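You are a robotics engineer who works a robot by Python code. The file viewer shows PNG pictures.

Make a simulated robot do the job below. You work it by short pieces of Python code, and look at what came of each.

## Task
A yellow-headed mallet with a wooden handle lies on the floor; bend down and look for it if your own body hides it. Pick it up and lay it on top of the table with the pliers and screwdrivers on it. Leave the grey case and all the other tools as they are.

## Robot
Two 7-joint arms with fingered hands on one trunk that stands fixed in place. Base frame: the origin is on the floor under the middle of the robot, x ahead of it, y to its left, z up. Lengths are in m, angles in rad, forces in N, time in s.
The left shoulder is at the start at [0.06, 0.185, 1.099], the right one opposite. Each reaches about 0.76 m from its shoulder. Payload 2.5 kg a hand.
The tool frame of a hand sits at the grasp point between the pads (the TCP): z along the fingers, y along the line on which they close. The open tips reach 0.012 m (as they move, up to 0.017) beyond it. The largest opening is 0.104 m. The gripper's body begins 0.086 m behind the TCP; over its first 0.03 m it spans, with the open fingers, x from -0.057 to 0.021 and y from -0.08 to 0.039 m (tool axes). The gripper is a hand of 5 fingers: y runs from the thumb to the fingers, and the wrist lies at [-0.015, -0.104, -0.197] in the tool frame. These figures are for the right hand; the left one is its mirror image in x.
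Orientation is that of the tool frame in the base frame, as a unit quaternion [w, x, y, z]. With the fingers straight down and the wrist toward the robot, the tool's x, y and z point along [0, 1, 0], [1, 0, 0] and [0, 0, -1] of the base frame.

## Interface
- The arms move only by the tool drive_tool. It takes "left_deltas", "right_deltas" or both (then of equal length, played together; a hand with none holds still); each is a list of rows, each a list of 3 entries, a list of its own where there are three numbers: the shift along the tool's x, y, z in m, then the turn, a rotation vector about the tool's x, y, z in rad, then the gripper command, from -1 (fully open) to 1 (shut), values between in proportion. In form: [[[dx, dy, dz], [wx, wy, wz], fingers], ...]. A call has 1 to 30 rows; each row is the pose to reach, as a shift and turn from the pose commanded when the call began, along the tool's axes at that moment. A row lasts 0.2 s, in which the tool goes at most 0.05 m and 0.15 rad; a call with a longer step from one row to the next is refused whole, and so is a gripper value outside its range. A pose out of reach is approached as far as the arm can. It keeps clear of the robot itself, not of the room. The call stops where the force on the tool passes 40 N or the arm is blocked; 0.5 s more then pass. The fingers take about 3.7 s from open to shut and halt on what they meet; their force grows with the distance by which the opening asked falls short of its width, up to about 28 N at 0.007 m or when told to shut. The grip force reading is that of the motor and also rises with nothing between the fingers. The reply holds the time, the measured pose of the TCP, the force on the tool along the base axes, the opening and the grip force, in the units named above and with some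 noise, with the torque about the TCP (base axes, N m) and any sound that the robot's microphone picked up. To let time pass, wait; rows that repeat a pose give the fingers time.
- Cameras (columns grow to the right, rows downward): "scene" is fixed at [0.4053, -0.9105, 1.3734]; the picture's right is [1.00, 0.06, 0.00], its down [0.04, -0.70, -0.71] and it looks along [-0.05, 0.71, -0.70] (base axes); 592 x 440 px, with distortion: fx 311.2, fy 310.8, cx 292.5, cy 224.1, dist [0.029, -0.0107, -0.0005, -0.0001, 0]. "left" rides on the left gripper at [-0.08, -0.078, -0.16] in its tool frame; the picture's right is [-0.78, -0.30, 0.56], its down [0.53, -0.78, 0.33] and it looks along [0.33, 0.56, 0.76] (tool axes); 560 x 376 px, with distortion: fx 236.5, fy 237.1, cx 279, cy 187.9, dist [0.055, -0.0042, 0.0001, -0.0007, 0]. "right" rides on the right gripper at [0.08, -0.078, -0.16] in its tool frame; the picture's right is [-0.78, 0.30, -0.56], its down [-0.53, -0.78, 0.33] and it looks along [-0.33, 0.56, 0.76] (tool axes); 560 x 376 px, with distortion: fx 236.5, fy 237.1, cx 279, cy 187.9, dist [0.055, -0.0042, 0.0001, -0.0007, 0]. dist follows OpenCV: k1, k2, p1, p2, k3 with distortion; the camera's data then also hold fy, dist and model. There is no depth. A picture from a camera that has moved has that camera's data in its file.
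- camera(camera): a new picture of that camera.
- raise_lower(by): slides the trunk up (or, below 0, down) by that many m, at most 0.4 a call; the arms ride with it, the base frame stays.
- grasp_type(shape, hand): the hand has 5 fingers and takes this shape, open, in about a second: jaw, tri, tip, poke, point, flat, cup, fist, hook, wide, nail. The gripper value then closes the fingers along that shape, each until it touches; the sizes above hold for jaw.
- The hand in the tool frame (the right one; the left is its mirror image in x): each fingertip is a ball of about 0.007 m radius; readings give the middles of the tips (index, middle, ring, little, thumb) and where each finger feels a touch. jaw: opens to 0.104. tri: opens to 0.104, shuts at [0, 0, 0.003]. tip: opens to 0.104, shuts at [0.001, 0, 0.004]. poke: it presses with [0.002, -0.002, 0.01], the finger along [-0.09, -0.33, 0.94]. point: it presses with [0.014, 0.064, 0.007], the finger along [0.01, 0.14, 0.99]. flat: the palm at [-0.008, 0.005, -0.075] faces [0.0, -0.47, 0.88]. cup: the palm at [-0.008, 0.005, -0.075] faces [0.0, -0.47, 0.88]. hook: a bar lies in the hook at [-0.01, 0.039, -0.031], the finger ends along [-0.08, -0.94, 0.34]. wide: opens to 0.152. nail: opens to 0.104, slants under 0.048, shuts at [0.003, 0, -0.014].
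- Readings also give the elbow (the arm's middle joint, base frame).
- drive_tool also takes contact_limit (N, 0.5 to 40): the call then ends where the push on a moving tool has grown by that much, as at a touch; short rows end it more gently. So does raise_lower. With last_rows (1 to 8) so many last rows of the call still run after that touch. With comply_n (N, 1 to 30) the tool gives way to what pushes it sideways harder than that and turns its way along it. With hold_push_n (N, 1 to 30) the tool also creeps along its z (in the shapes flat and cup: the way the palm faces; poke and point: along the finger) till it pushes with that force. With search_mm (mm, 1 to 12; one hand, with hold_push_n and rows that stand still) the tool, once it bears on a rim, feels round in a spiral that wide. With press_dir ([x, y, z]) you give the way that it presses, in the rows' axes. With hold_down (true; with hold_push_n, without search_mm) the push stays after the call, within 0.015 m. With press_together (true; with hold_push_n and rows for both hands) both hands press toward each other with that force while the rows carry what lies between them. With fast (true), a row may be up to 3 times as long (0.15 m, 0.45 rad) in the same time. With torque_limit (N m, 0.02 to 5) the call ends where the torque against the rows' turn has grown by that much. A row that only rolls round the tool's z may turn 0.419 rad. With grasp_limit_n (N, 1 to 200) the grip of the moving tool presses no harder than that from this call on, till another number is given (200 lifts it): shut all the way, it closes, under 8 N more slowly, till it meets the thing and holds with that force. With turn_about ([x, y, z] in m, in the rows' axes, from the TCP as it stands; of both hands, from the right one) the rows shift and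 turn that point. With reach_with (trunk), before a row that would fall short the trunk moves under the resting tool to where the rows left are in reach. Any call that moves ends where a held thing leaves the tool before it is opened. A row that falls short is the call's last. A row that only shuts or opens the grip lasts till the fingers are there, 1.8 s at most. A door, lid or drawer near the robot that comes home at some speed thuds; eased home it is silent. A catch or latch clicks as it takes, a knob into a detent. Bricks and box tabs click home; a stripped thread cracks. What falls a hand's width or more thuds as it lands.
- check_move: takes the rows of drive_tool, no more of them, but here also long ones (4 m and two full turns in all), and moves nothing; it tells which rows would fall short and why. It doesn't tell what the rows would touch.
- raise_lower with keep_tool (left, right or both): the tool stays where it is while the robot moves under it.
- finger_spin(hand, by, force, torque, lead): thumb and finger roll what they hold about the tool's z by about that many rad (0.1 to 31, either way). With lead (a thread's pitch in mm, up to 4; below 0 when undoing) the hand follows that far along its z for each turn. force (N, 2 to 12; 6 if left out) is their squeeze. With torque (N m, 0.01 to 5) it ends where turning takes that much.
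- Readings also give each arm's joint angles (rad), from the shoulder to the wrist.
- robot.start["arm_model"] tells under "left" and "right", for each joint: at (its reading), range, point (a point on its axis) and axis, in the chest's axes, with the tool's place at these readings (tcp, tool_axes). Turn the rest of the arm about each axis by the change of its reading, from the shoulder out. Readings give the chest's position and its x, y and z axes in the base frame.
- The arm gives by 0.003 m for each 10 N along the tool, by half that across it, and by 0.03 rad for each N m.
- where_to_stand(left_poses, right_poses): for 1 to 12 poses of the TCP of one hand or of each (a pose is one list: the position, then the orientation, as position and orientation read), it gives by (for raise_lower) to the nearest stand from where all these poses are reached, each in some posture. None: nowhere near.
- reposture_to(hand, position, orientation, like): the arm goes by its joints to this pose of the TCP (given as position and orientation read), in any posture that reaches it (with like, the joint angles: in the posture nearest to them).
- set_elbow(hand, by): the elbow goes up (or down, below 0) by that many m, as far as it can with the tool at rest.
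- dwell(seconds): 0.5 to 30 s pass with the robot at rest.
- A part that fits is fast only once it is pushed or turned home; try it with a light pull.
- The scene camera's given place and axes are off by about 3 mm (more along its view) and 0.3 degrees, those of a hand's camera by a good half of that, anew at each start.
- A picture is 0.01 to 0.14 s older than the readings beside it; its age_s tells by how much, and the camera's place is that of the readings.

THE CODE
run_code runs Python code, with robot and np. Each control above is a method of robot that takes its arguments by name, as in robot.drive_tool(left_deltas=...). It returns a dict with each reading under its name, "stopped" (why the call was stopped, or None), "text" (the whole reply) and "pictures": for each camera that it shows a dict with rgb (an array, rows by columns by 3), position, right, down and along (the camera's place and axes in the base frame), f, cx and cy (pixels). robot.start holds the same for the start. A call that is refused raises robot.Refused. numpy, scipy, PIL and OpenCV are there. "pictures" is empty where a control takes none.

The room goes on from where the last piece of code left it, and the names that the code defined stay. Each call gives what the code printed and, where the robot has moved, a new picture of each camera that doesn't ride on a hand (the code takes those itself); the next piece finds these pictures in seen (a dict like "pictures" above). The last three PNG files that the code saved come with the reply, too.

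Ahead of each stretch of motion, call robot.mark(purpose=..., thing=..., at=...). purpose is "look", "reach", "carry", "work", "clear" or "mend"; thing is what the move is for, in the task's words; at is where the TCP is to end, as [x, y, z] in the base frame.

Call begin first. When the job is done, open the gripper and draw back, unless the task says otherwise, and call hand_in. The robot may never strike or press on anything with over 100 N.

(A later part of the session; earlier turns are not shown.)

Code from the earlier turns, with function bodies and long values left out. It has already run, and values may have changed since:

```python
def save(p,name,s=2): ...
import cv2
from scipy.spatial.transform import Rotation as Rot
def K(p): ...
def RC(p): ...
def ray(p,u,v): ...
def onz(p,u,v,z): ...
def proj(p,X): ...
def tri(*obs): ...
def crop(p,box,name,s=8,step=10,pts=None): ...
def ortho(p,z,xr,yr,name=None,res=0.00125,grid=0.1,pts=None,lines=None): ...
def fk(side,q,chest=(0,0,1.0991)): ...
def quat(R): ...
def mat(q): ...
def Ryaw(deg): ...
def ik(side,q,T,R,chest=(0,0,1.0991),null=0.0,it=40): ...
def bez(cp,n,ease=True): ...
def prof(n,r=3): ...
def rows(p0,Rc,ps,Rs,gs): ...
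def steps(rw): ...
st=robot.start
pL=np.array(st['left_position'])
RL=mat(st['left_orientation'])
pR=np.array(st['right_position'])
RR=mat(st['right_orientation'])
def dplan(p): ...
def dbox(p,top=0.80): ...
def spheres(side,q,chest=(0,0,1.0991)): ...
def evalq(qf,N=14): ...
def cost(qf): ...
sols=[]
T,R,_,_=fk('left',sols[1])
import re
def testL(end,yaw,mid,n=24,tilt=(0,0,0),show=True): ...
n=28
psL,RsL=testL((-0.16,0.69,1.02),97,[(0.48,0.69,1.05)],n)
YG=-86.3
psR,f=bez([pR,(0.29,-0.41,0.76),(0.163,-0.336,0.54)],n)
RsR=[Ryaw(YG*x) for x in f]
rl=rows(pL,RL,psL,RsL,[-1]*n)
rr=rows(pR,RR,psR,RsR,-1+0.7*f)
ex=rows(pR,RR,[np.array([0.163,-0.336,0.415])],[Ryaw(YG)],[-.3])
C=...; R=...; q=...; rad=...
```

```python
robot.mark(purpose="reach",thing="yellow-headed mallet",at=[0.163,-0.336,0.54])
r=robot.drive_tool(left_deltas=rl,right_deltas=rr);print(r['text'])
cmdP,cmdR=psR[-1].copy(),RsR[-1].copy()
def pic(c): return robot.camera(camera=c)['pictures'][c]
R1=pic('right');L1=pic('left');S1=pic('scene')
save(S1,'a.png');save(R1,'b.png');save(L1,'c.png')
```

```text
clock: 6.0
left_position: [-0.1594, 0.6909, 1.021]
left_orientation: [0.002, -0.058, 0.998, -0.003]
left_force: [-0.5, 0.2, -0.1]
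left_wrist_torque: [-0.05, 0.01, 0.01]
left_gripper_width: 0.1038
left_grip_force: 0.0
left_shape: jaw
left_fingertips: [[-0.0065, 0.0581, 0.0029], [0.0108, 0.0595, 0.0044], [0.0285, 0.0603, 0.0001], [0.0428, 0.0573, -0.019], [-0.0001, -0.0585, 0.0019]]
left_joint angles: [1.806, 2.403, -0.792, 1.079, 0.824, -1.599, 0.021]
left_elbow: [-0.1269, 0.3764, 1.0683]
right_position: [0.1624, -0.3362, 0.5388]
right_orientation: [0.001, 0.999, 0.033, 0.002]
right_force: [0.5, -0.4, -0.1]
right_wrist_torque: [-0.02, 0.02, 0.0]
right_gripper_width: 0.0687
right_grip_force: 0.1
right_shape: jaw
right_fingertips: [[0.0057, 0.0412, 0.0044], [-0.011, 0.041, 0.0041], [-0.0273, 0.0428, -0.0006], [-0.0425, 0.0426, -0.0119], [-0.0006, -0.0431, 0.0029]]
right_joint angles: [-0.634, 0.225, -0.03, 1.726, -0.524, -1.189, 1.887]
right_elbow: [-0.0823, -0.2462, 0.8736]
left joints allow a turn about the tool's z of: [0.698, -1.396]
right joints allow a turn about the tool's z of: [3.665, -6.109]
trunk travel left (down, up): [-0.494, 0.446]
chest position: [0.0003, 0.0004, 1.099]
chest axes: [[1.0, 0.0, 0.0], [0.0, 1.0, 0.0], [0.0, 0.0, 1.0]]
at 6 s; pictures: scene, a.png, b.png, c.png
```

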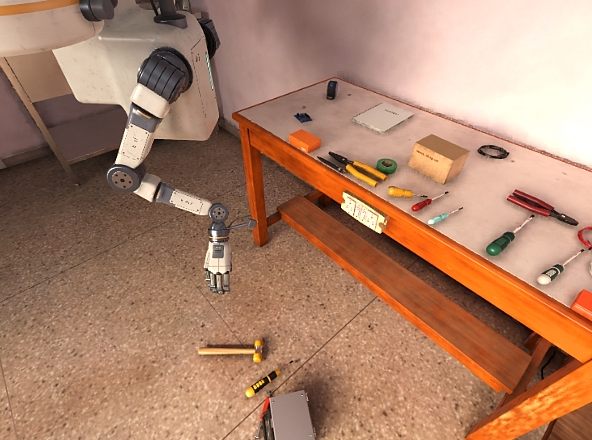

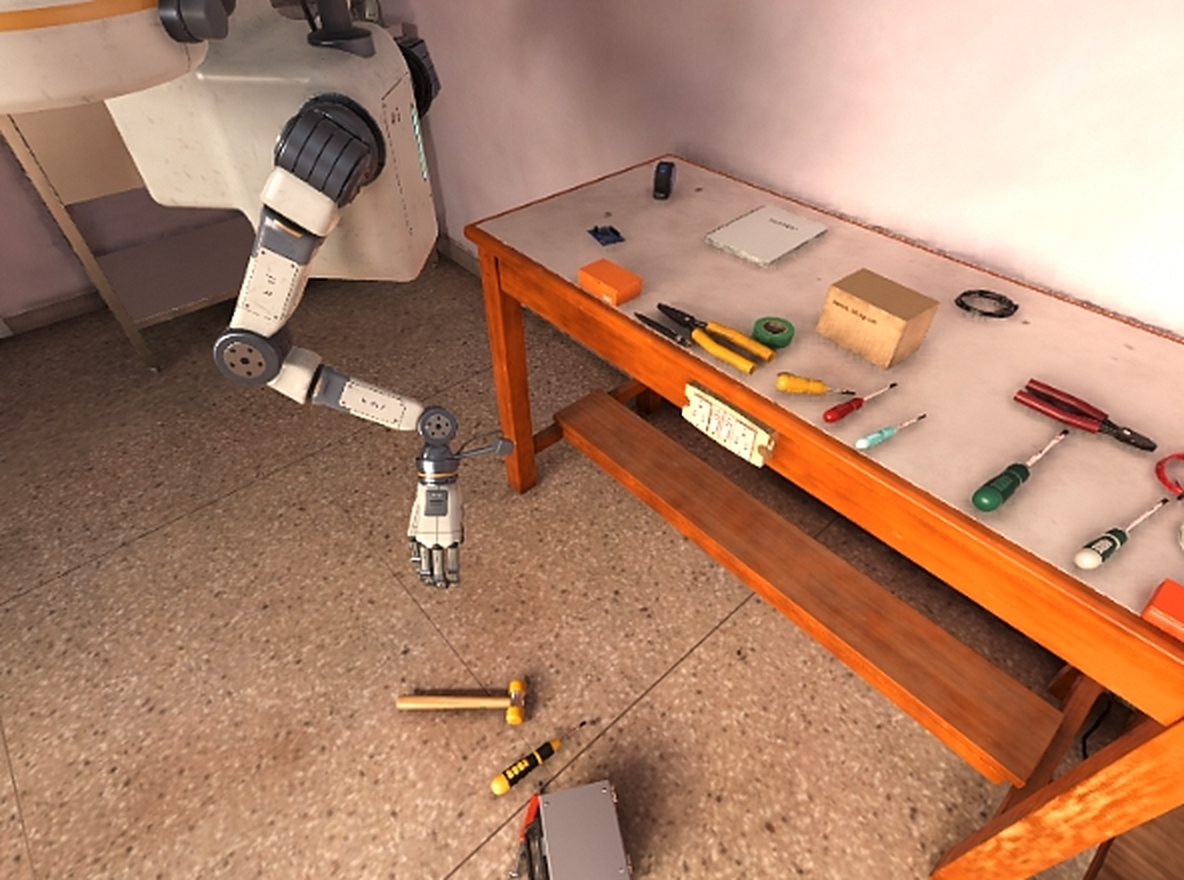

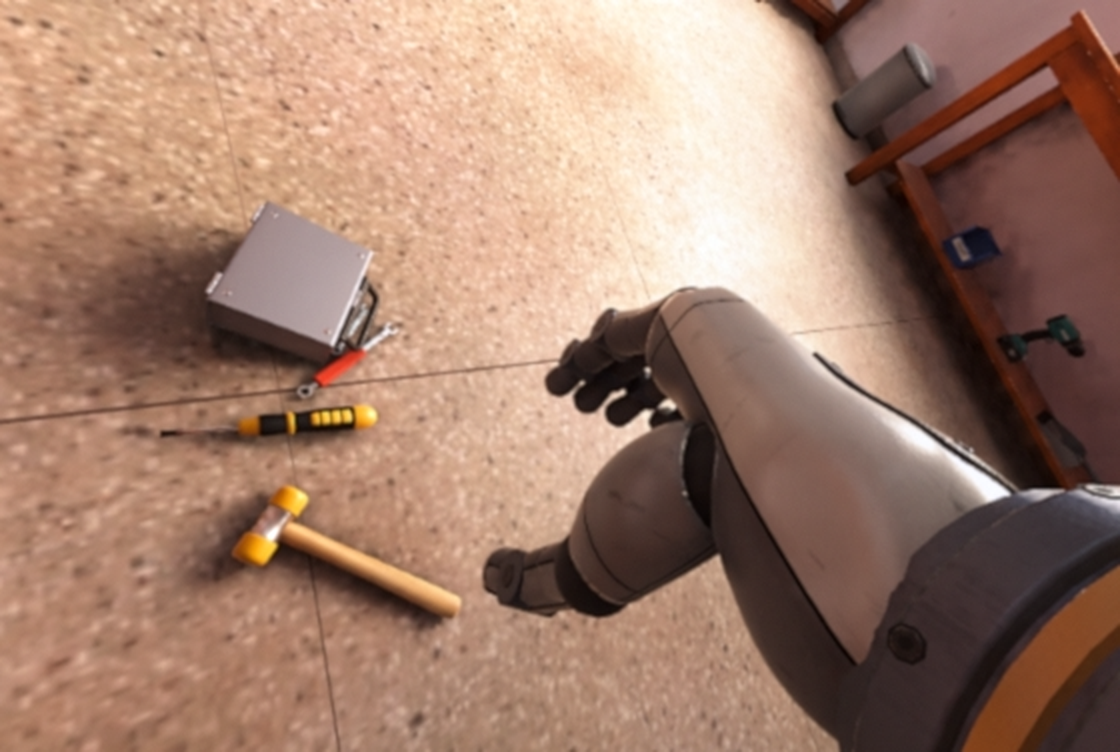

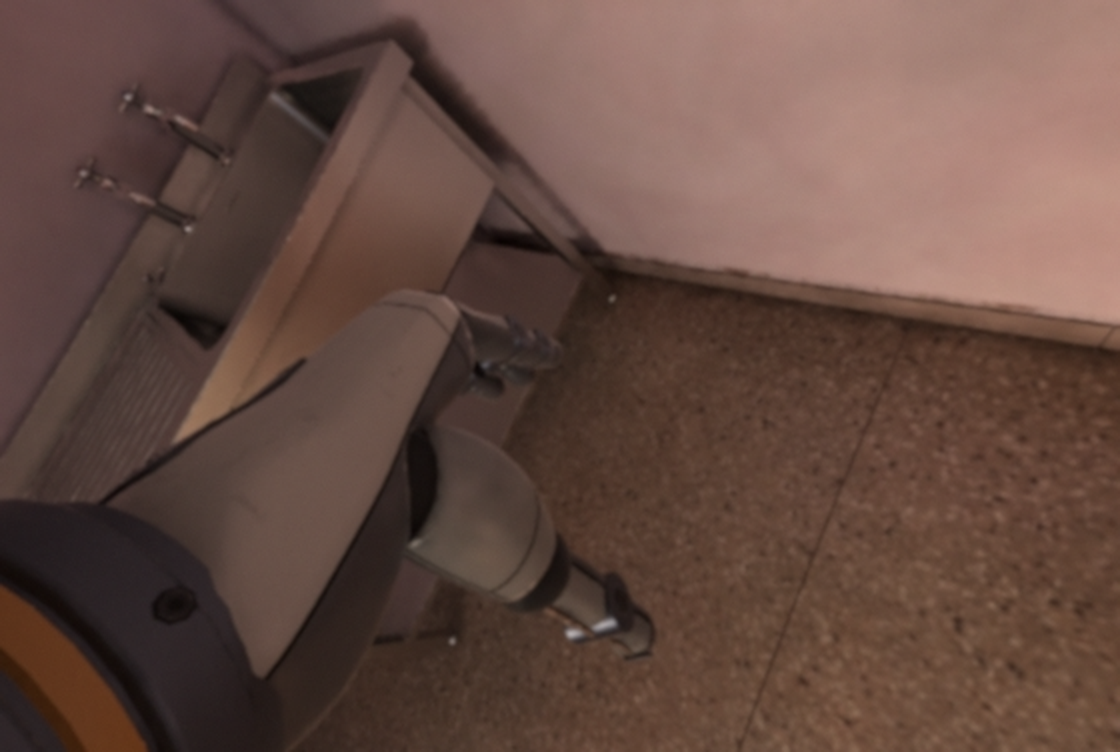

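```python
crop(S1,(180,5,330,160),'a.png',7,10,pts=np.vstack([proj(S1,[(0.06,0.185,1.099),(0.11,0.185,1.099),(0.06,0.185,0.8),(0.07,0.315,0.8)])]))
print(onz(S1,232,113.5,0.80),onz(S1,232.5,117,0.78))
ortho(S1,0.80,(-0.1,0.9),(-0.3,0.7),'b.png',0.001,pts=[(0.06,0.185),r['left_elbow'][:2]],lines=[[(0.06,0.185),r['left_elbow'][:2]]])
print('left hand foot px',proj(L1,[(-0.16,0.69,0),(-0.2,0.76,0.55)])*2)
ortho(R1,0.017,(-0.1,0.35),(-0.55,-0.2),'c.png',0.0004,0.05)
```

```text
[0.0795 0.302  0.8   ] [0.0767 0.3125 0.78  ]
left hand foot px [[840.8657 563.8628]
 [730.3597 497.3311]]
at 6 s; pictures: a.png, b.png, c.png
```

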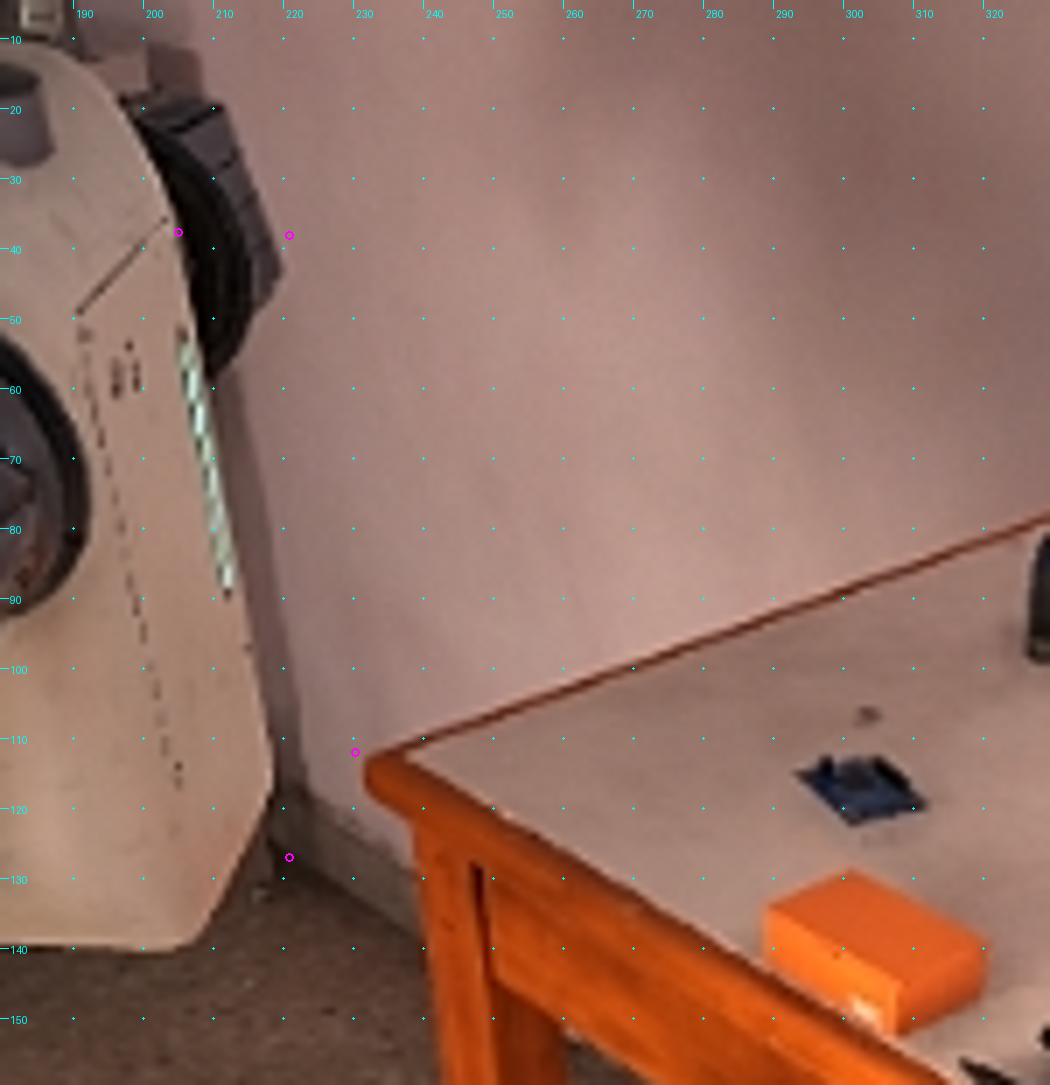

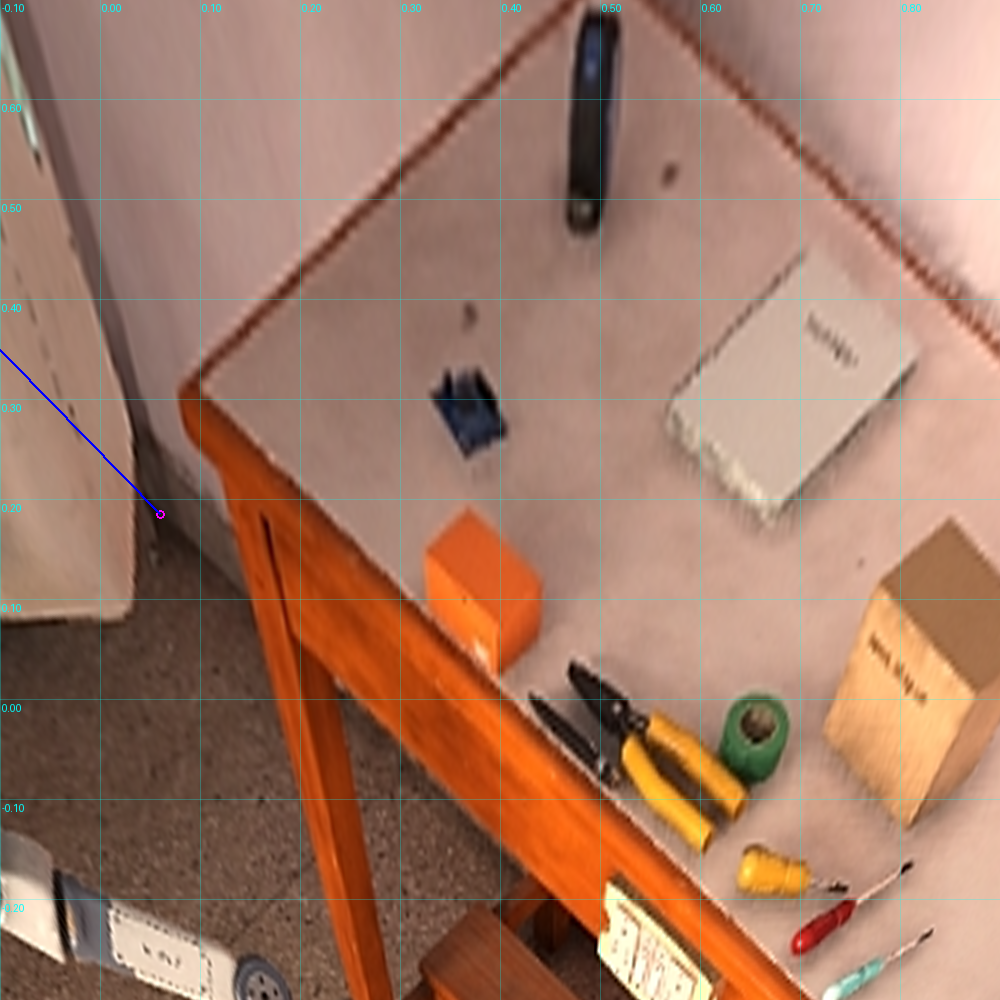

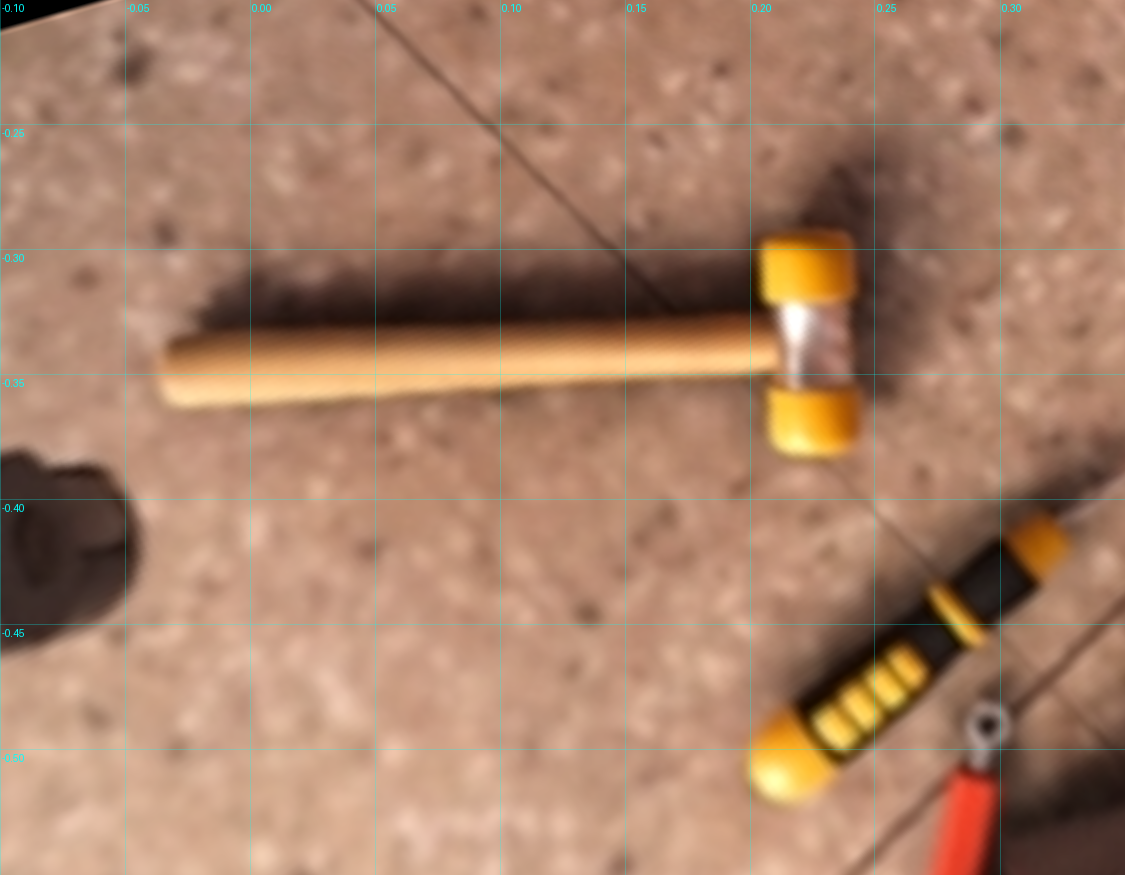

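```python
robot.mark(purpose="reach",thing="yellow-headed mallet",at=[0.163,-0.336,0.14])
r=robot.raise_lower(by=-0.4);print(r['text'])
R2=pic('right');S2=pic('scene')
save(S2,'a.png');save(R2,'b.png')
ortho(R2,0.017,(-0.1,0.35),(-0.55,-0.2),'c.png',0.0004,0.05)
```

```text
clock: 11.5
left_position: [-0.1603, 0.6925, 0.6225]
left_orientation: [0.001, -0.058, 0.998, -0.002]
left_force: [-0.3, 0.5, 0.0]
left_wrist_torque: [0.0, 0.0, 0.0]
left_gripper_width: 0.1038
left_grip_force: 0.0
left_shape: jaw
left_fingertips: [[-0.0065, 0.0581, 0.0029], [0.0108, 0.0595, 0.0044], [0.0285, 0.0603, 0.0001], [0.0428, 0.0573, -0.019], [-0.0001, -0.0585, 0.0019]]
left_joint angles: [1.801, 2.403, -0.789, 1.079, 0.826, -1.599, 0.021]
left_elbow: [-0.132, 0.3734, 0.6693]
right_position: [0.1623, -0.3357, 0.1393]
right_orientation: [0.0, 0.999, 0.034, 0.0]
right_force: [-0.5, -0.1, 0.1]
right_wrist_torque: [0.01, 0.04, 0.0]
right_gripper_width: 0.0687
right_grip_force: 0.0
right_shape: jaw
right_fingertips: [[0.0057, 0.0412, 0.0044], [-0.011, 0.041, 0.0041], [-0.0273, 0.0428, -0.0006], [-0.0425, 0.0426, -0.0119], [-0.0006, -0.0431, 0.0029]]
right_joint angles: [-0.637, 0.225, -0.03, 1.731, -0.524, -1.19, 1.883]
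right_elbow: [-0.0813, -0.2427, 0.4745]
trunk travel left (down, up): [-0.094, 0.846]
chest position: [-0.0001, -0.0007, 0.6981]
chest axes: [[1.0, 0.0, 0.0], [0.0, 1.0, 0.0], [0.0, 0.0, 1.0]]
at 12 s; pictures: scene, a.png, b.png, c.png
```

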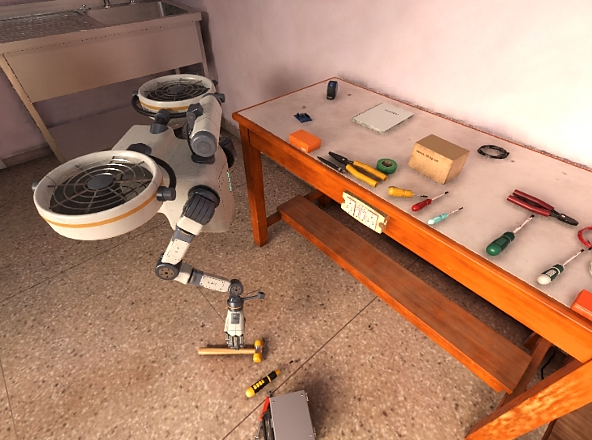

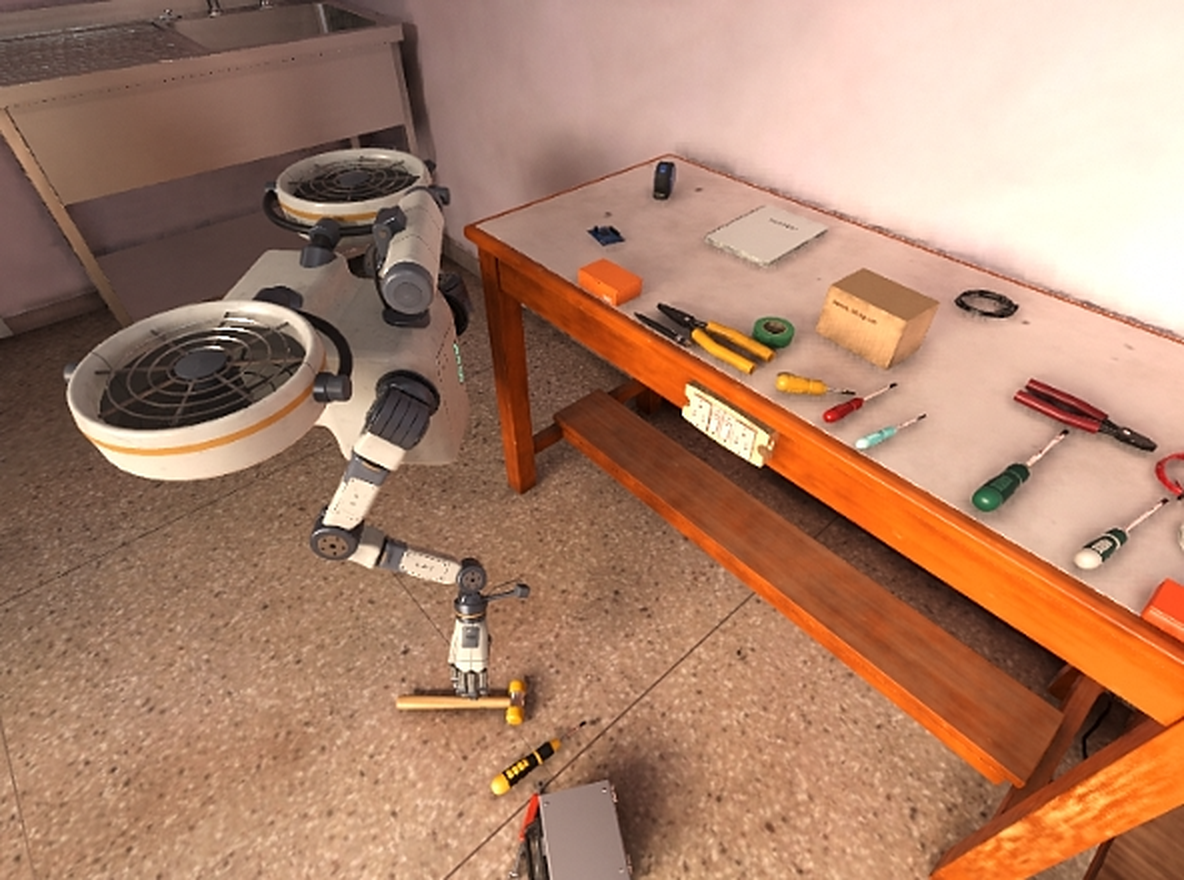

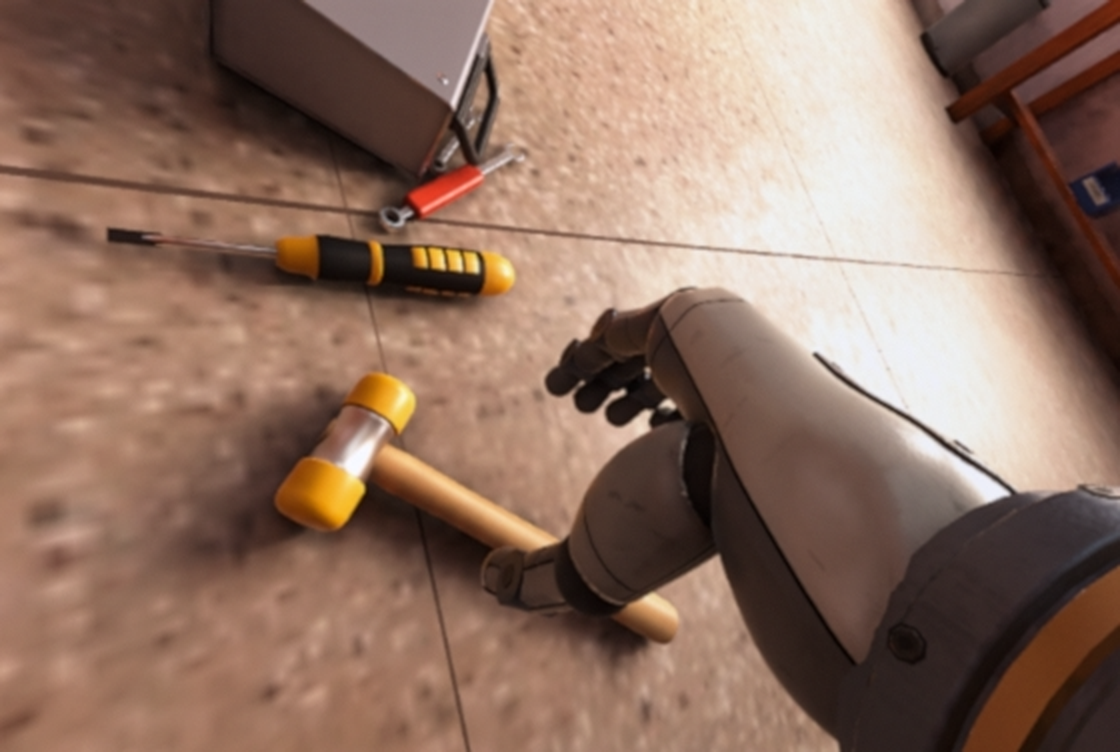

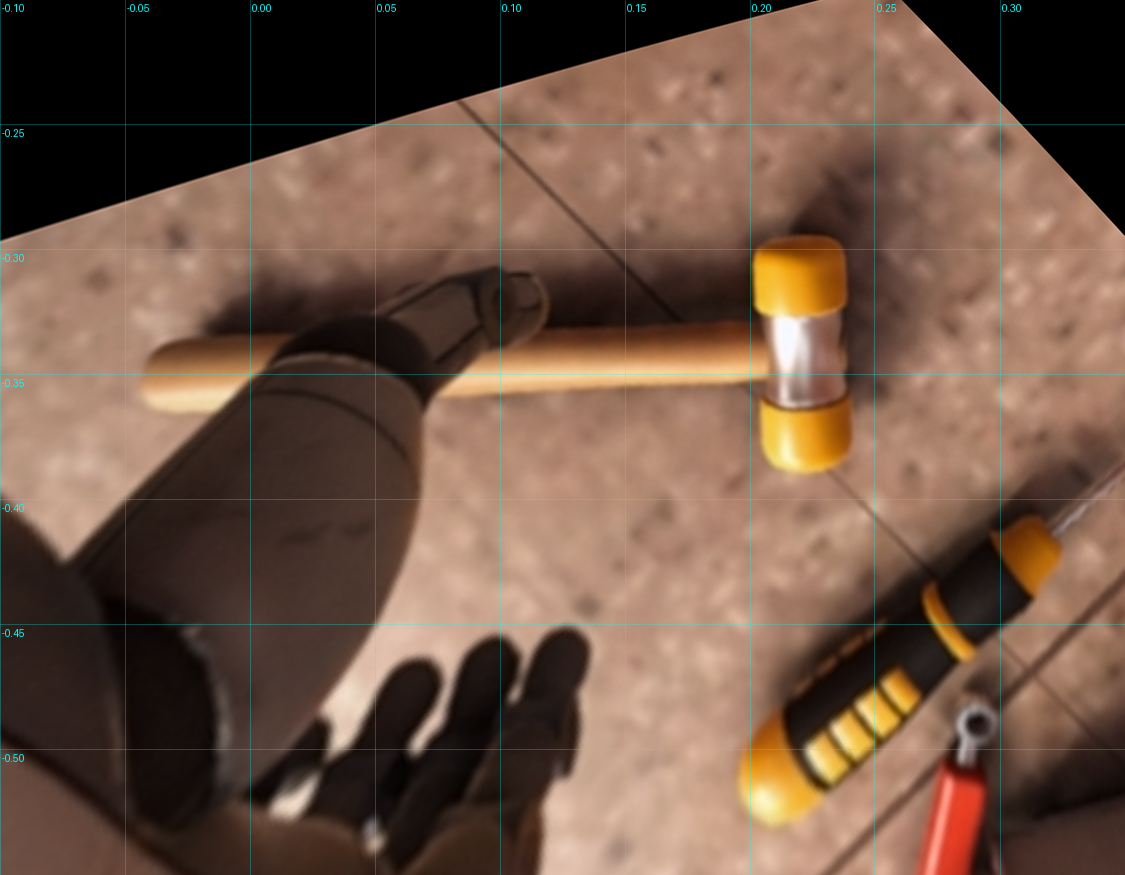

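```python
YG=-87.6
G=np.array([0.168,-0.3415,0.0175])
n=8
ps,f=bez([np.array([0.163,-0.336,0.14]),(G[0],G[1],0.08),G],n)
cmdP=np.array([0.163,-0.336,0.14])
Rs=[Ryaw(-86.3+(YG+86.3)*x) for x in f]
rr=rows(cmdP,cmdR,ps,Rs,-0.3+0.25*f)
print(steps(rr),robot.check_move(right_deltas=rr)['text'])
robot.mark(purpose="reach",thing="yellow-headed mallet",at=G.tolist())
r=robot.drive_tool(right_deltas=rr)
def show(r):
    print('stopped',r['stopped']);print('\n'.join(l for l in r['text'].split('\n') if not l.startswith('left')))
show(r);cmdP,cmdR=G.copy(),Rs[-1]
R3=pic('right');save(R3,'a.png')
if r['stopped'] is None and np.linalg.norm(np.array(r['right_position'])-G)<0.004 and np.linalg.norm(r['right_force'])<4:
    r=robot.drive_tool(right_deltas=[[[0,0,0],[0,0,0],1.0]]);show(r)
    R4=pic('right');save(R4,'b.png')
```

```text
(np.float64(0.02262114747482667), np.float64(0.004179604261354879)) every row is in reach
right fingertips at the last pose, as now bent (base frame): [[0.175, -0.382, 0.012], [0.158, -0.383, 0.012], [0.142, -0.385, 0.017], [0.126, -0.386, 0.029], [0.166, -0.299, 0.013]]
stopped None
clock: 13.6
right_position: [0.1675, -0.3407, 0.0172]
right_orientation: [0.0, 1.0, 0.02, 0.002]
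right_force: [-0.3, -0.1, 0.3]
right_wrist_torque: [-0.01, 0.01, 0.0]
right_gripper_width: 0.0522
right_grip_force: 0.0
right_shape: jaw
right_fingertips: [[0.0057, 0.034, 0.0042], [-0.0106, 0.0344, 0.0038], [-0.0274, 0.0355, -0.0002], [-0.0425, 0.0368, -0.0121], [-0.0006, -0.0339, 0.0023]]
right_joint angles: [-0.255, 0.206, -0.188, 0.895, -0.667, -0.852, 2.269]
right_elbow: [0.0115, -0.237, 0.4383]
right joints allow a turn about the tool's z of: [1.047, -1.222]
trunk travel left (down, up): [-0.094, 0.846]
chest position: [0.0005, 0.0005, 0.6994]
chest axes: [[1.0, 0.0, 0.0], [0.0, 1.0, 0.0], [0.0, 0.0, 1.0]]
stopped None
clock: 16.5
right_position: [0.1672, -0.3417, 0.017]
right_orientation: [0.0, 1.0, 0.02, 0.001]
right_force: [0.4, 0.7, -0.2]
right_mean force: [0.15, -0.18, 0.01]
right_wrist_torque: [-0.01, 0.02, 0.02]
right_gripper_width: 0.007
right_grip_force: 17.2
right_shape: jaw
right_fingertips: [[0.0021, 0.0061, 0.0031], [-0.0108, 0.0058, 0.0009], [-0.0267, 0.0088, -0.0017], [-0.0408, 0.0078, -0.0129], [-0.0024, -0.0014, -0.0016]]
right_touch: [[0.0044, 0.0137, -0.0217], -, -, -, [0.0009, -0.0079, -0.0242]]
right_joint angles: [-0.251, 0.206, -0.188, 0.892, -0.667, -0.852, 2.265]
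right_elbow: [0.0107, -0.2369, 0.4404]
right joints allow a turn about the tool's z of: [1.047, -1.222]
trunk travel left (down, up): [-0.094, 0.846]
chest position: [0.0005, 0.0005, 0.6994]
chest axes: [[1.0, 0.0, -0.0001], [0.0, 1.0, 0.0001], [0.0001, -0.0001, 1.0]]
at 16 s; pictures: scene, a.png, b.png
```

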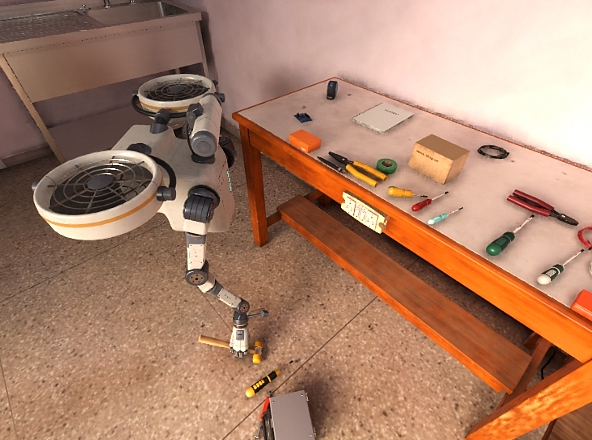

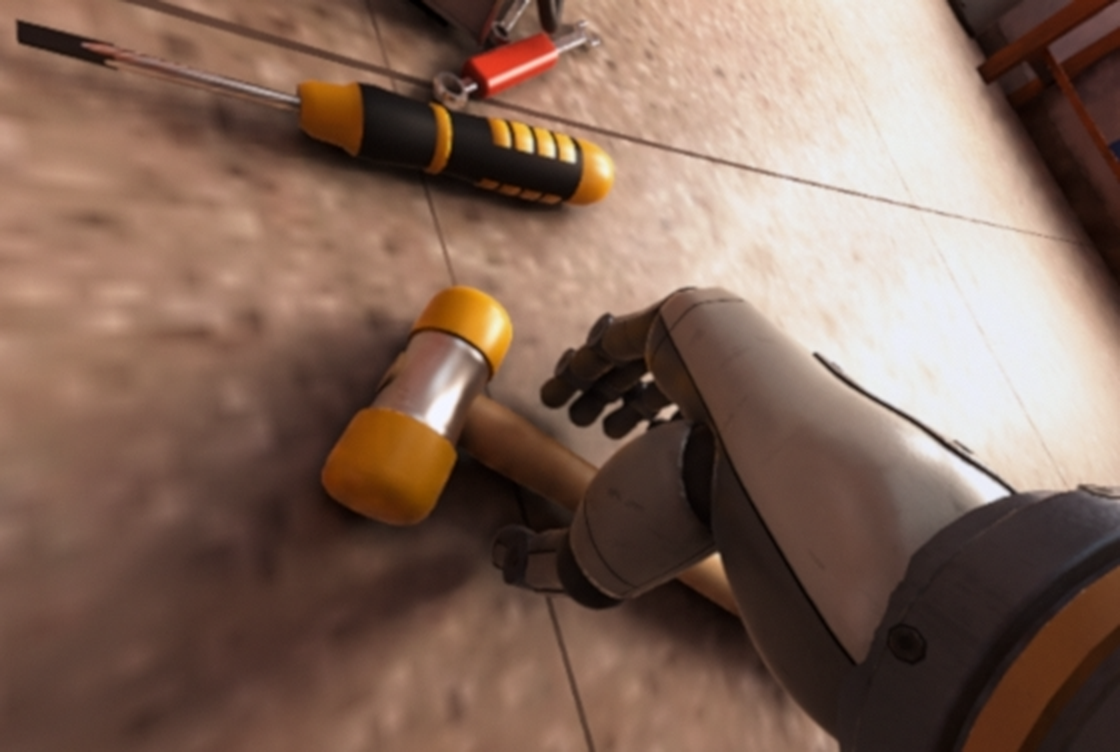

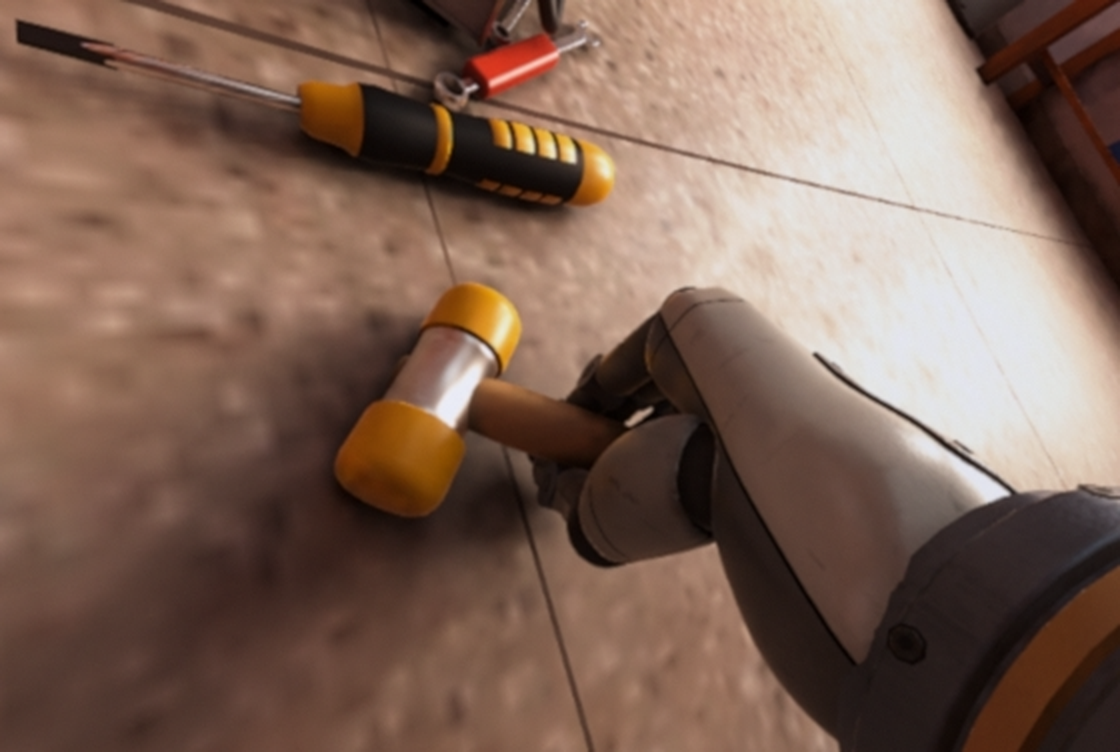

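```python
S4=pic('scene');R4=pic('right')
crop(S4,(185,300,285,380),'a.png',10,10)
crop(R4,(150,120,380,300),'b.png',5,10)
from scipy.optimize import least_squares
def yel(p,box):
    hsv=cv2.cvtColor(np.asarray(p['rgb']).astype(np.uint8),cv2.COLOR_RGB2HSV);m=((hsv[...,1]>190)&(hsv[...,0]>8)&(hsv[...,0]<30)&(hsv[...,2]>70)).astype(np.uint8)
    M=np.zeros_like(m);M[box[1]:box[3],box[0]:box[2]]=1
    n,l,s,c=cv2.connectedComponentsWithStats(m*M);return [(int(s[i,4]),c[i].round(1)) for i in range(1,n) if s[i,4]>60]
for nm,p in(('R3',R3),('R4',R4)):
    b=yel(p,(150,125,280,280));print(nm,b,[onz(p,*c,0.0185) for _,c in b])
```

```text
R3 [(771, array([230.6, 159.6])), (2649, array([194.3, 232.8]))] [array([ 0.2264, -0.375 ,  0.0185]), array([ 0.2203, -0.3103,  0.0185])]
R4 [(635, array([232.6, 154.8])), (72, array([252.6, 175.4])), (2504, array([199.2, 228.9]))] [array([ 0.2277, -0.3796,  0.0185]), array([ 0.205 , -0.3748,  0.0185]), array([ 0.2194, -0.314 ,  0.0185])]
at 16 s; pictures: a.png, b.png
```

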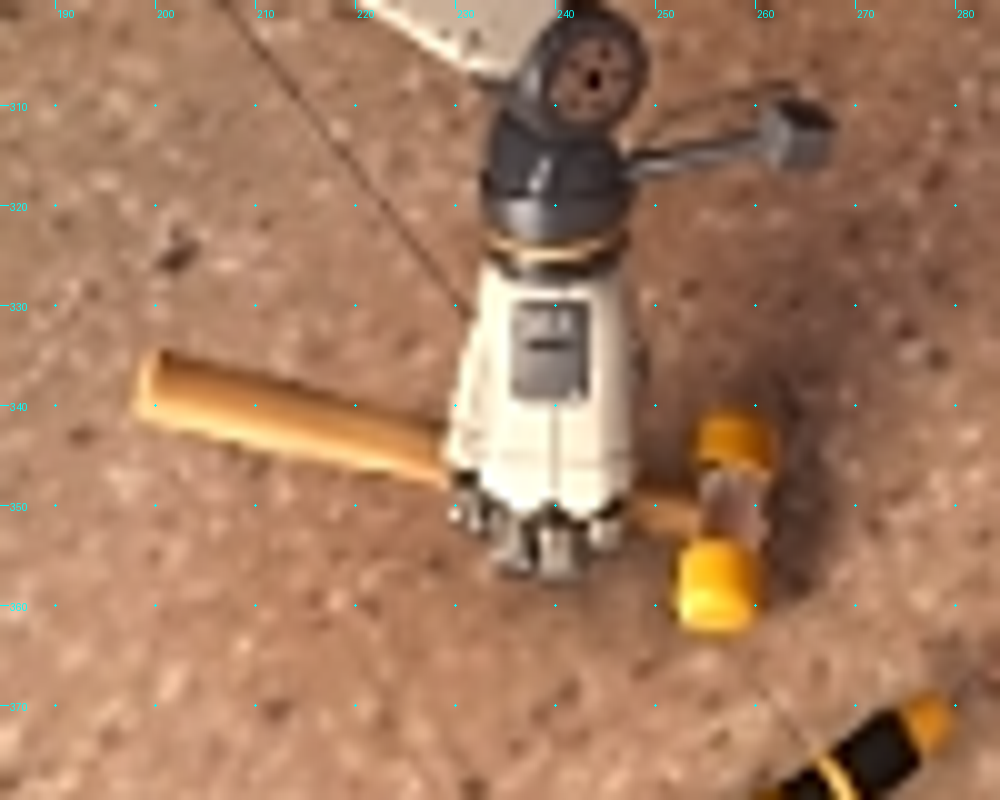

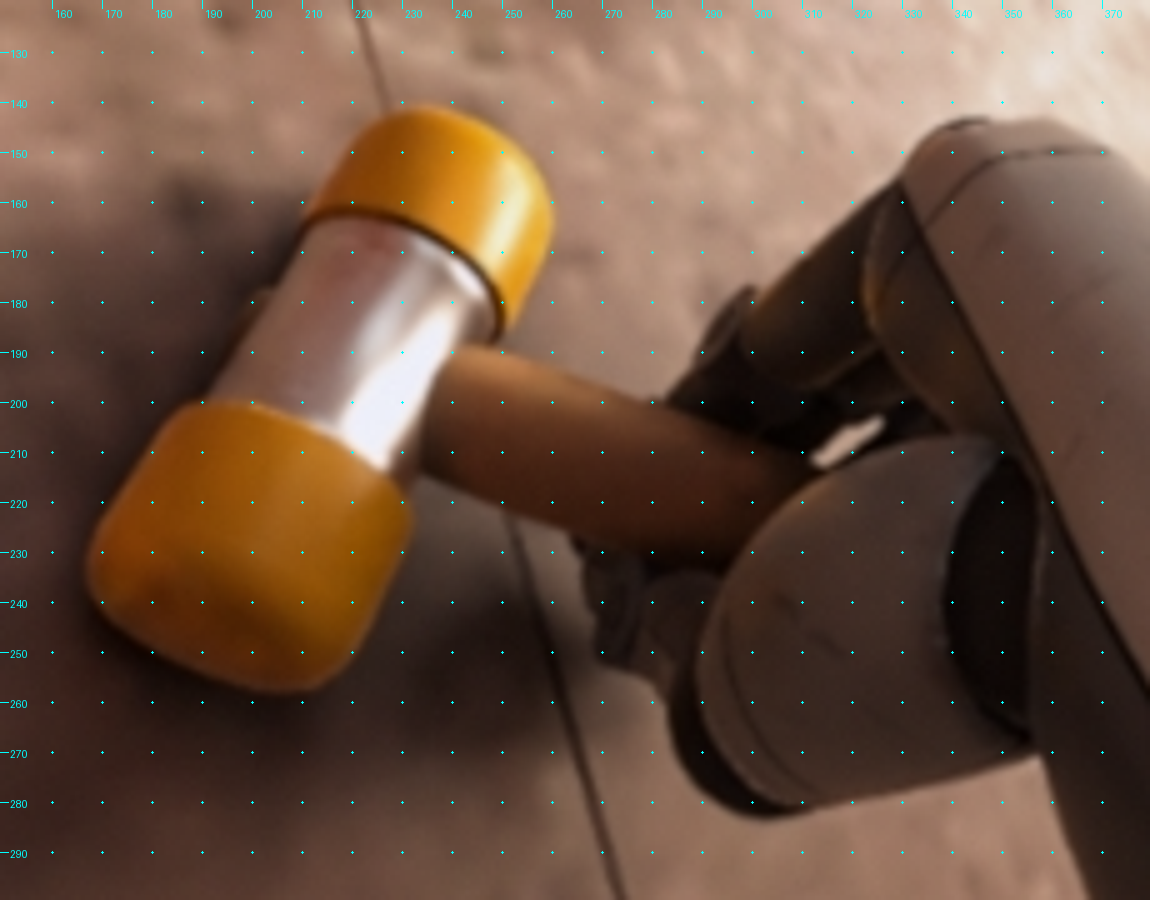

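```python
robot.mark(purpose="carry",thing="yellow-headed mallet",at=[G[0],G[1],G[2]+0.07])
dz=[0.004,0.010,0.018,0.026,0.034,0.043,0.053,0.063,0.07]
r=robot.drive_tool(right_deltas=[[[0,0,-d],[0,0,0],1.0] for d in dz]);show(r)
cmdP=G+[0,0,0.07]
S5=pic('scene');R5=pic('right')
crop(S5,(185,290,285,380),'a.png',10,10);save(R5,'b.png')
print(yel(R5,(120,100,330,330)))
```

```text
stopped None
clock: 19.5
right_position: [0.1681, -0.342, 0.085]
right_orientation: [0.0, 1.0, 0.021, 0.0]
right_force: [0.2, 0.8, -3.1]
right_wrist_torque: [-0.03, 0.07, -0.02]
right_gripper_width: 0.0
right_grip_force: 28.4
right_shape: jaw
right_fingertips: [[0.0065, 0.0011, 0.0027], [-0.0098, 0.0019, 0.0015], [-0.0278, 0.0018, -0.0022], [-0.0429, 0.0021, -0.0139], [-0.0013, -0.0007, -0.0007]]
right_touch: [[0.0088, 0.0103, -0.0279], -, -, [-0.0482, 0.0116, -0.0678], [0.0017, -0.0108, -0.0303]]
right_joint angles: [-0.487, 0.26, -0.12, 1.422, -0.527, -1.089, 2.042]
right_elbow: [-0.0474, -0.2518, 0.4587]
right joints allow a turn about the tool's z of: [3.142, -1.222]
trunk travel left (down, up): [-0.094, 0.846]
chest position: [0.0005, 0.0004, 0.6993]
chest axes: [[1.0, 0.0, -0.0001], [0.0, 1.0, 0.0002], [0.0001, -0.0002, 1.0]]
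[(432, array([153.5, 108.4])), (131, array([197.7, 113.4])), (153, array([262.9, 125.7])), (717, array([223.2, 156.4])), (62, array([243.6, 178.1])), (2396, array([190.5, 232.8])), (94, array([244.5, 218.3]))]
at 20 s; pictures: scene, a.png, b.png
```

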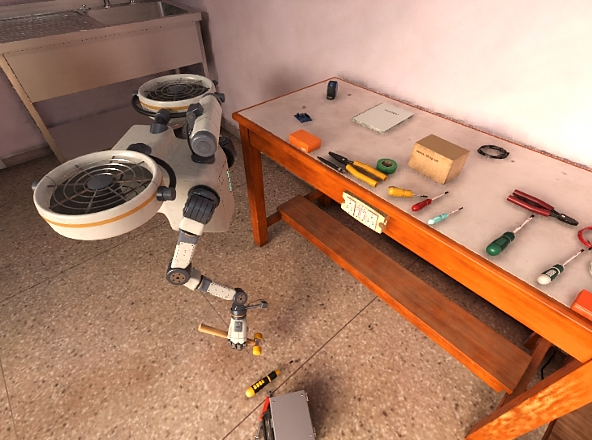

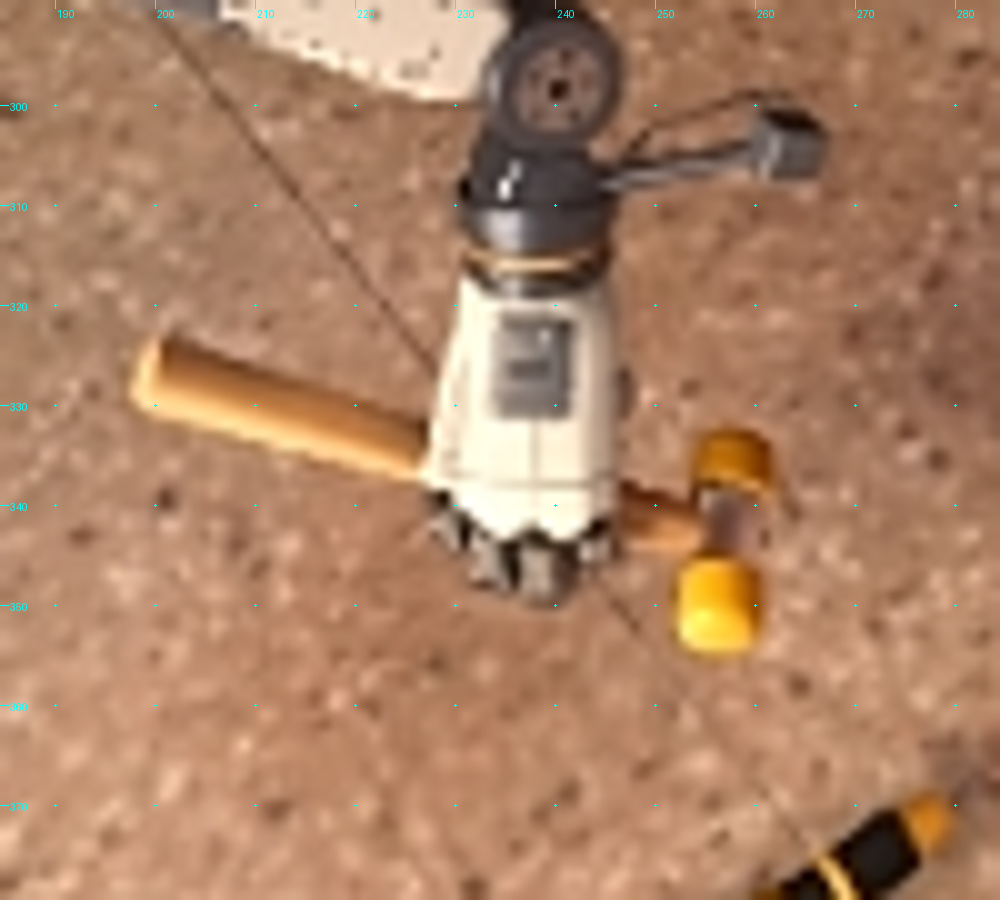

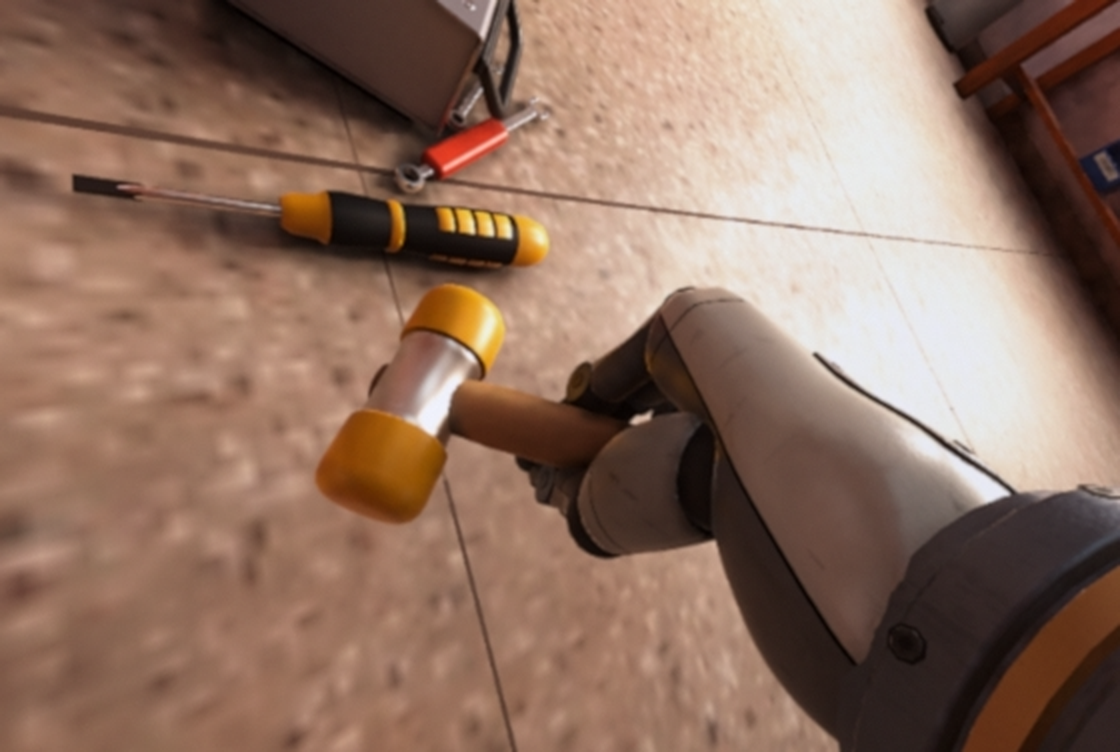

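```python
TAIL=np.array([-0.175,0,-0.14]);HEAD=np.array([0.06,0.003,0.005])
def segd(a,b,C):
    d=b-a;t=np.clip(((C-a)@d)/(d@d),0,1);return np.linalg.norm(a+np.outer(t,d)-C,axis=1)
def carry(PL,yaw,up,n=30,verbose=False):
    p0=cmdP+[0,0,up];end=np.array([PL[0],PL[1],0.885])
    ps,f=bez([p0,(0.27,-0.41,0.70),(0.33,-0.44,1.02),(0.50,-0.05,1.0),end],n)
    Rs=[Ryaw(YG+(yaw-YG)*x) for x in f]
    rr=rows(p0,cmdR,ps,Rs,[1]*n)
    ck=rows(p0,cmdR,list(ps[1:])+[np.array([PL[0],PL[1],0.815])],Rs[1:]+[Rs[-1]],[1]*n)
    print('---',PL,yaw,up,np.round(steps(rr),3),robot.check_move(right_deltas=ck)['text'].split('\n')[0][:260])
    q=r['right_joint angles'];m=[]
    for p,R in zip(ps,Rs):
        ch=(0,0,0.6993+up);q,e,pts=ik('right',q,p,R,chest=ch,null=1,it=12);C,rad,_,_=spheres('right',q,ch)
        hd=np.array([p+R@(HEAD+[0,s,0]) for s in(-.045,.045)])
        m.append(((dbox(C)-rad).min(),(dbox(hd)-.02).min(),(segd(p+R@(TAIL*.5),p+R@TAIL,C[:8])-rad[:8]-.015).min()))
        if verbose:print(p.round(2),q.round(2),np.round(m[-1],2),'el',pts[3].round(2))
    print('  min arm/table, head/table, tail/arm',np.min(m,0).round(3),'q',q.round(2),'el',pts[3].round(2))
    return ps,Rs,rr
for PL,yaw,up in(((0.53,0.145),52,0.4),((0.53,0.145),52,0.35),((0.52,0.135),53,0.4),((0.52,0.135),53,0.35),((0.52,0.155),50,0.37)):
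    _=carry(PL,yaw,up)
```

```text
--- (0.53, 0.145) 52 0.4 [0.035 0.089] every row is in reach
  min arm/table, head/table, tail/arm [0.05  0.06  0.095] q [ 1.27 -0.08 -1.08  1.03  0.99 -1.18  0.06] el [ 0.32 -0.15  1.03]
--- (0.53, 0.145) 52 0.35 [0.037 0.089] every row is in reach
  min arm/table, head/table, tail/arm [0.05  0.06  0.092] q [ 1.38 -0.09 -1.06  1.02  1.06 -1.25  0.07] el [ 0.32 -0.14  1.01]
--- (0.52, 0.135) 53 0.4 [0.035 0.089] every row is in reach
  min arm/table, head/table, tail/arm [0.05  0.06  0.097] q [ 1.26 -0.02 -1.11  1.14  1.02 -1.19  0.09] el [ 0.32 -0.16  1.02]
--- (0.52, 0.135) 53 0.35 [0.036 0.089] every row is in reach
  min arm/table, head/table, tail/arm [0.05  0.06  0.094] q [ 1.37 -0.02 -1.09  1.13  1.09 -1.26  0.11] el [ 0.33 -0.16  1.  ]
--- (0.52, 0.155) 50 0.37 [0.036 0.088] every row is in reach
  min arm/table, head/table, tail/arm [0.05 0.06 0.09] q [ 1.33 -0.09 -1.1   1.08  1.   -1.23  0.17] el [ 0.32 -0.14  1.01]
at 20 s; pictures: scene
```

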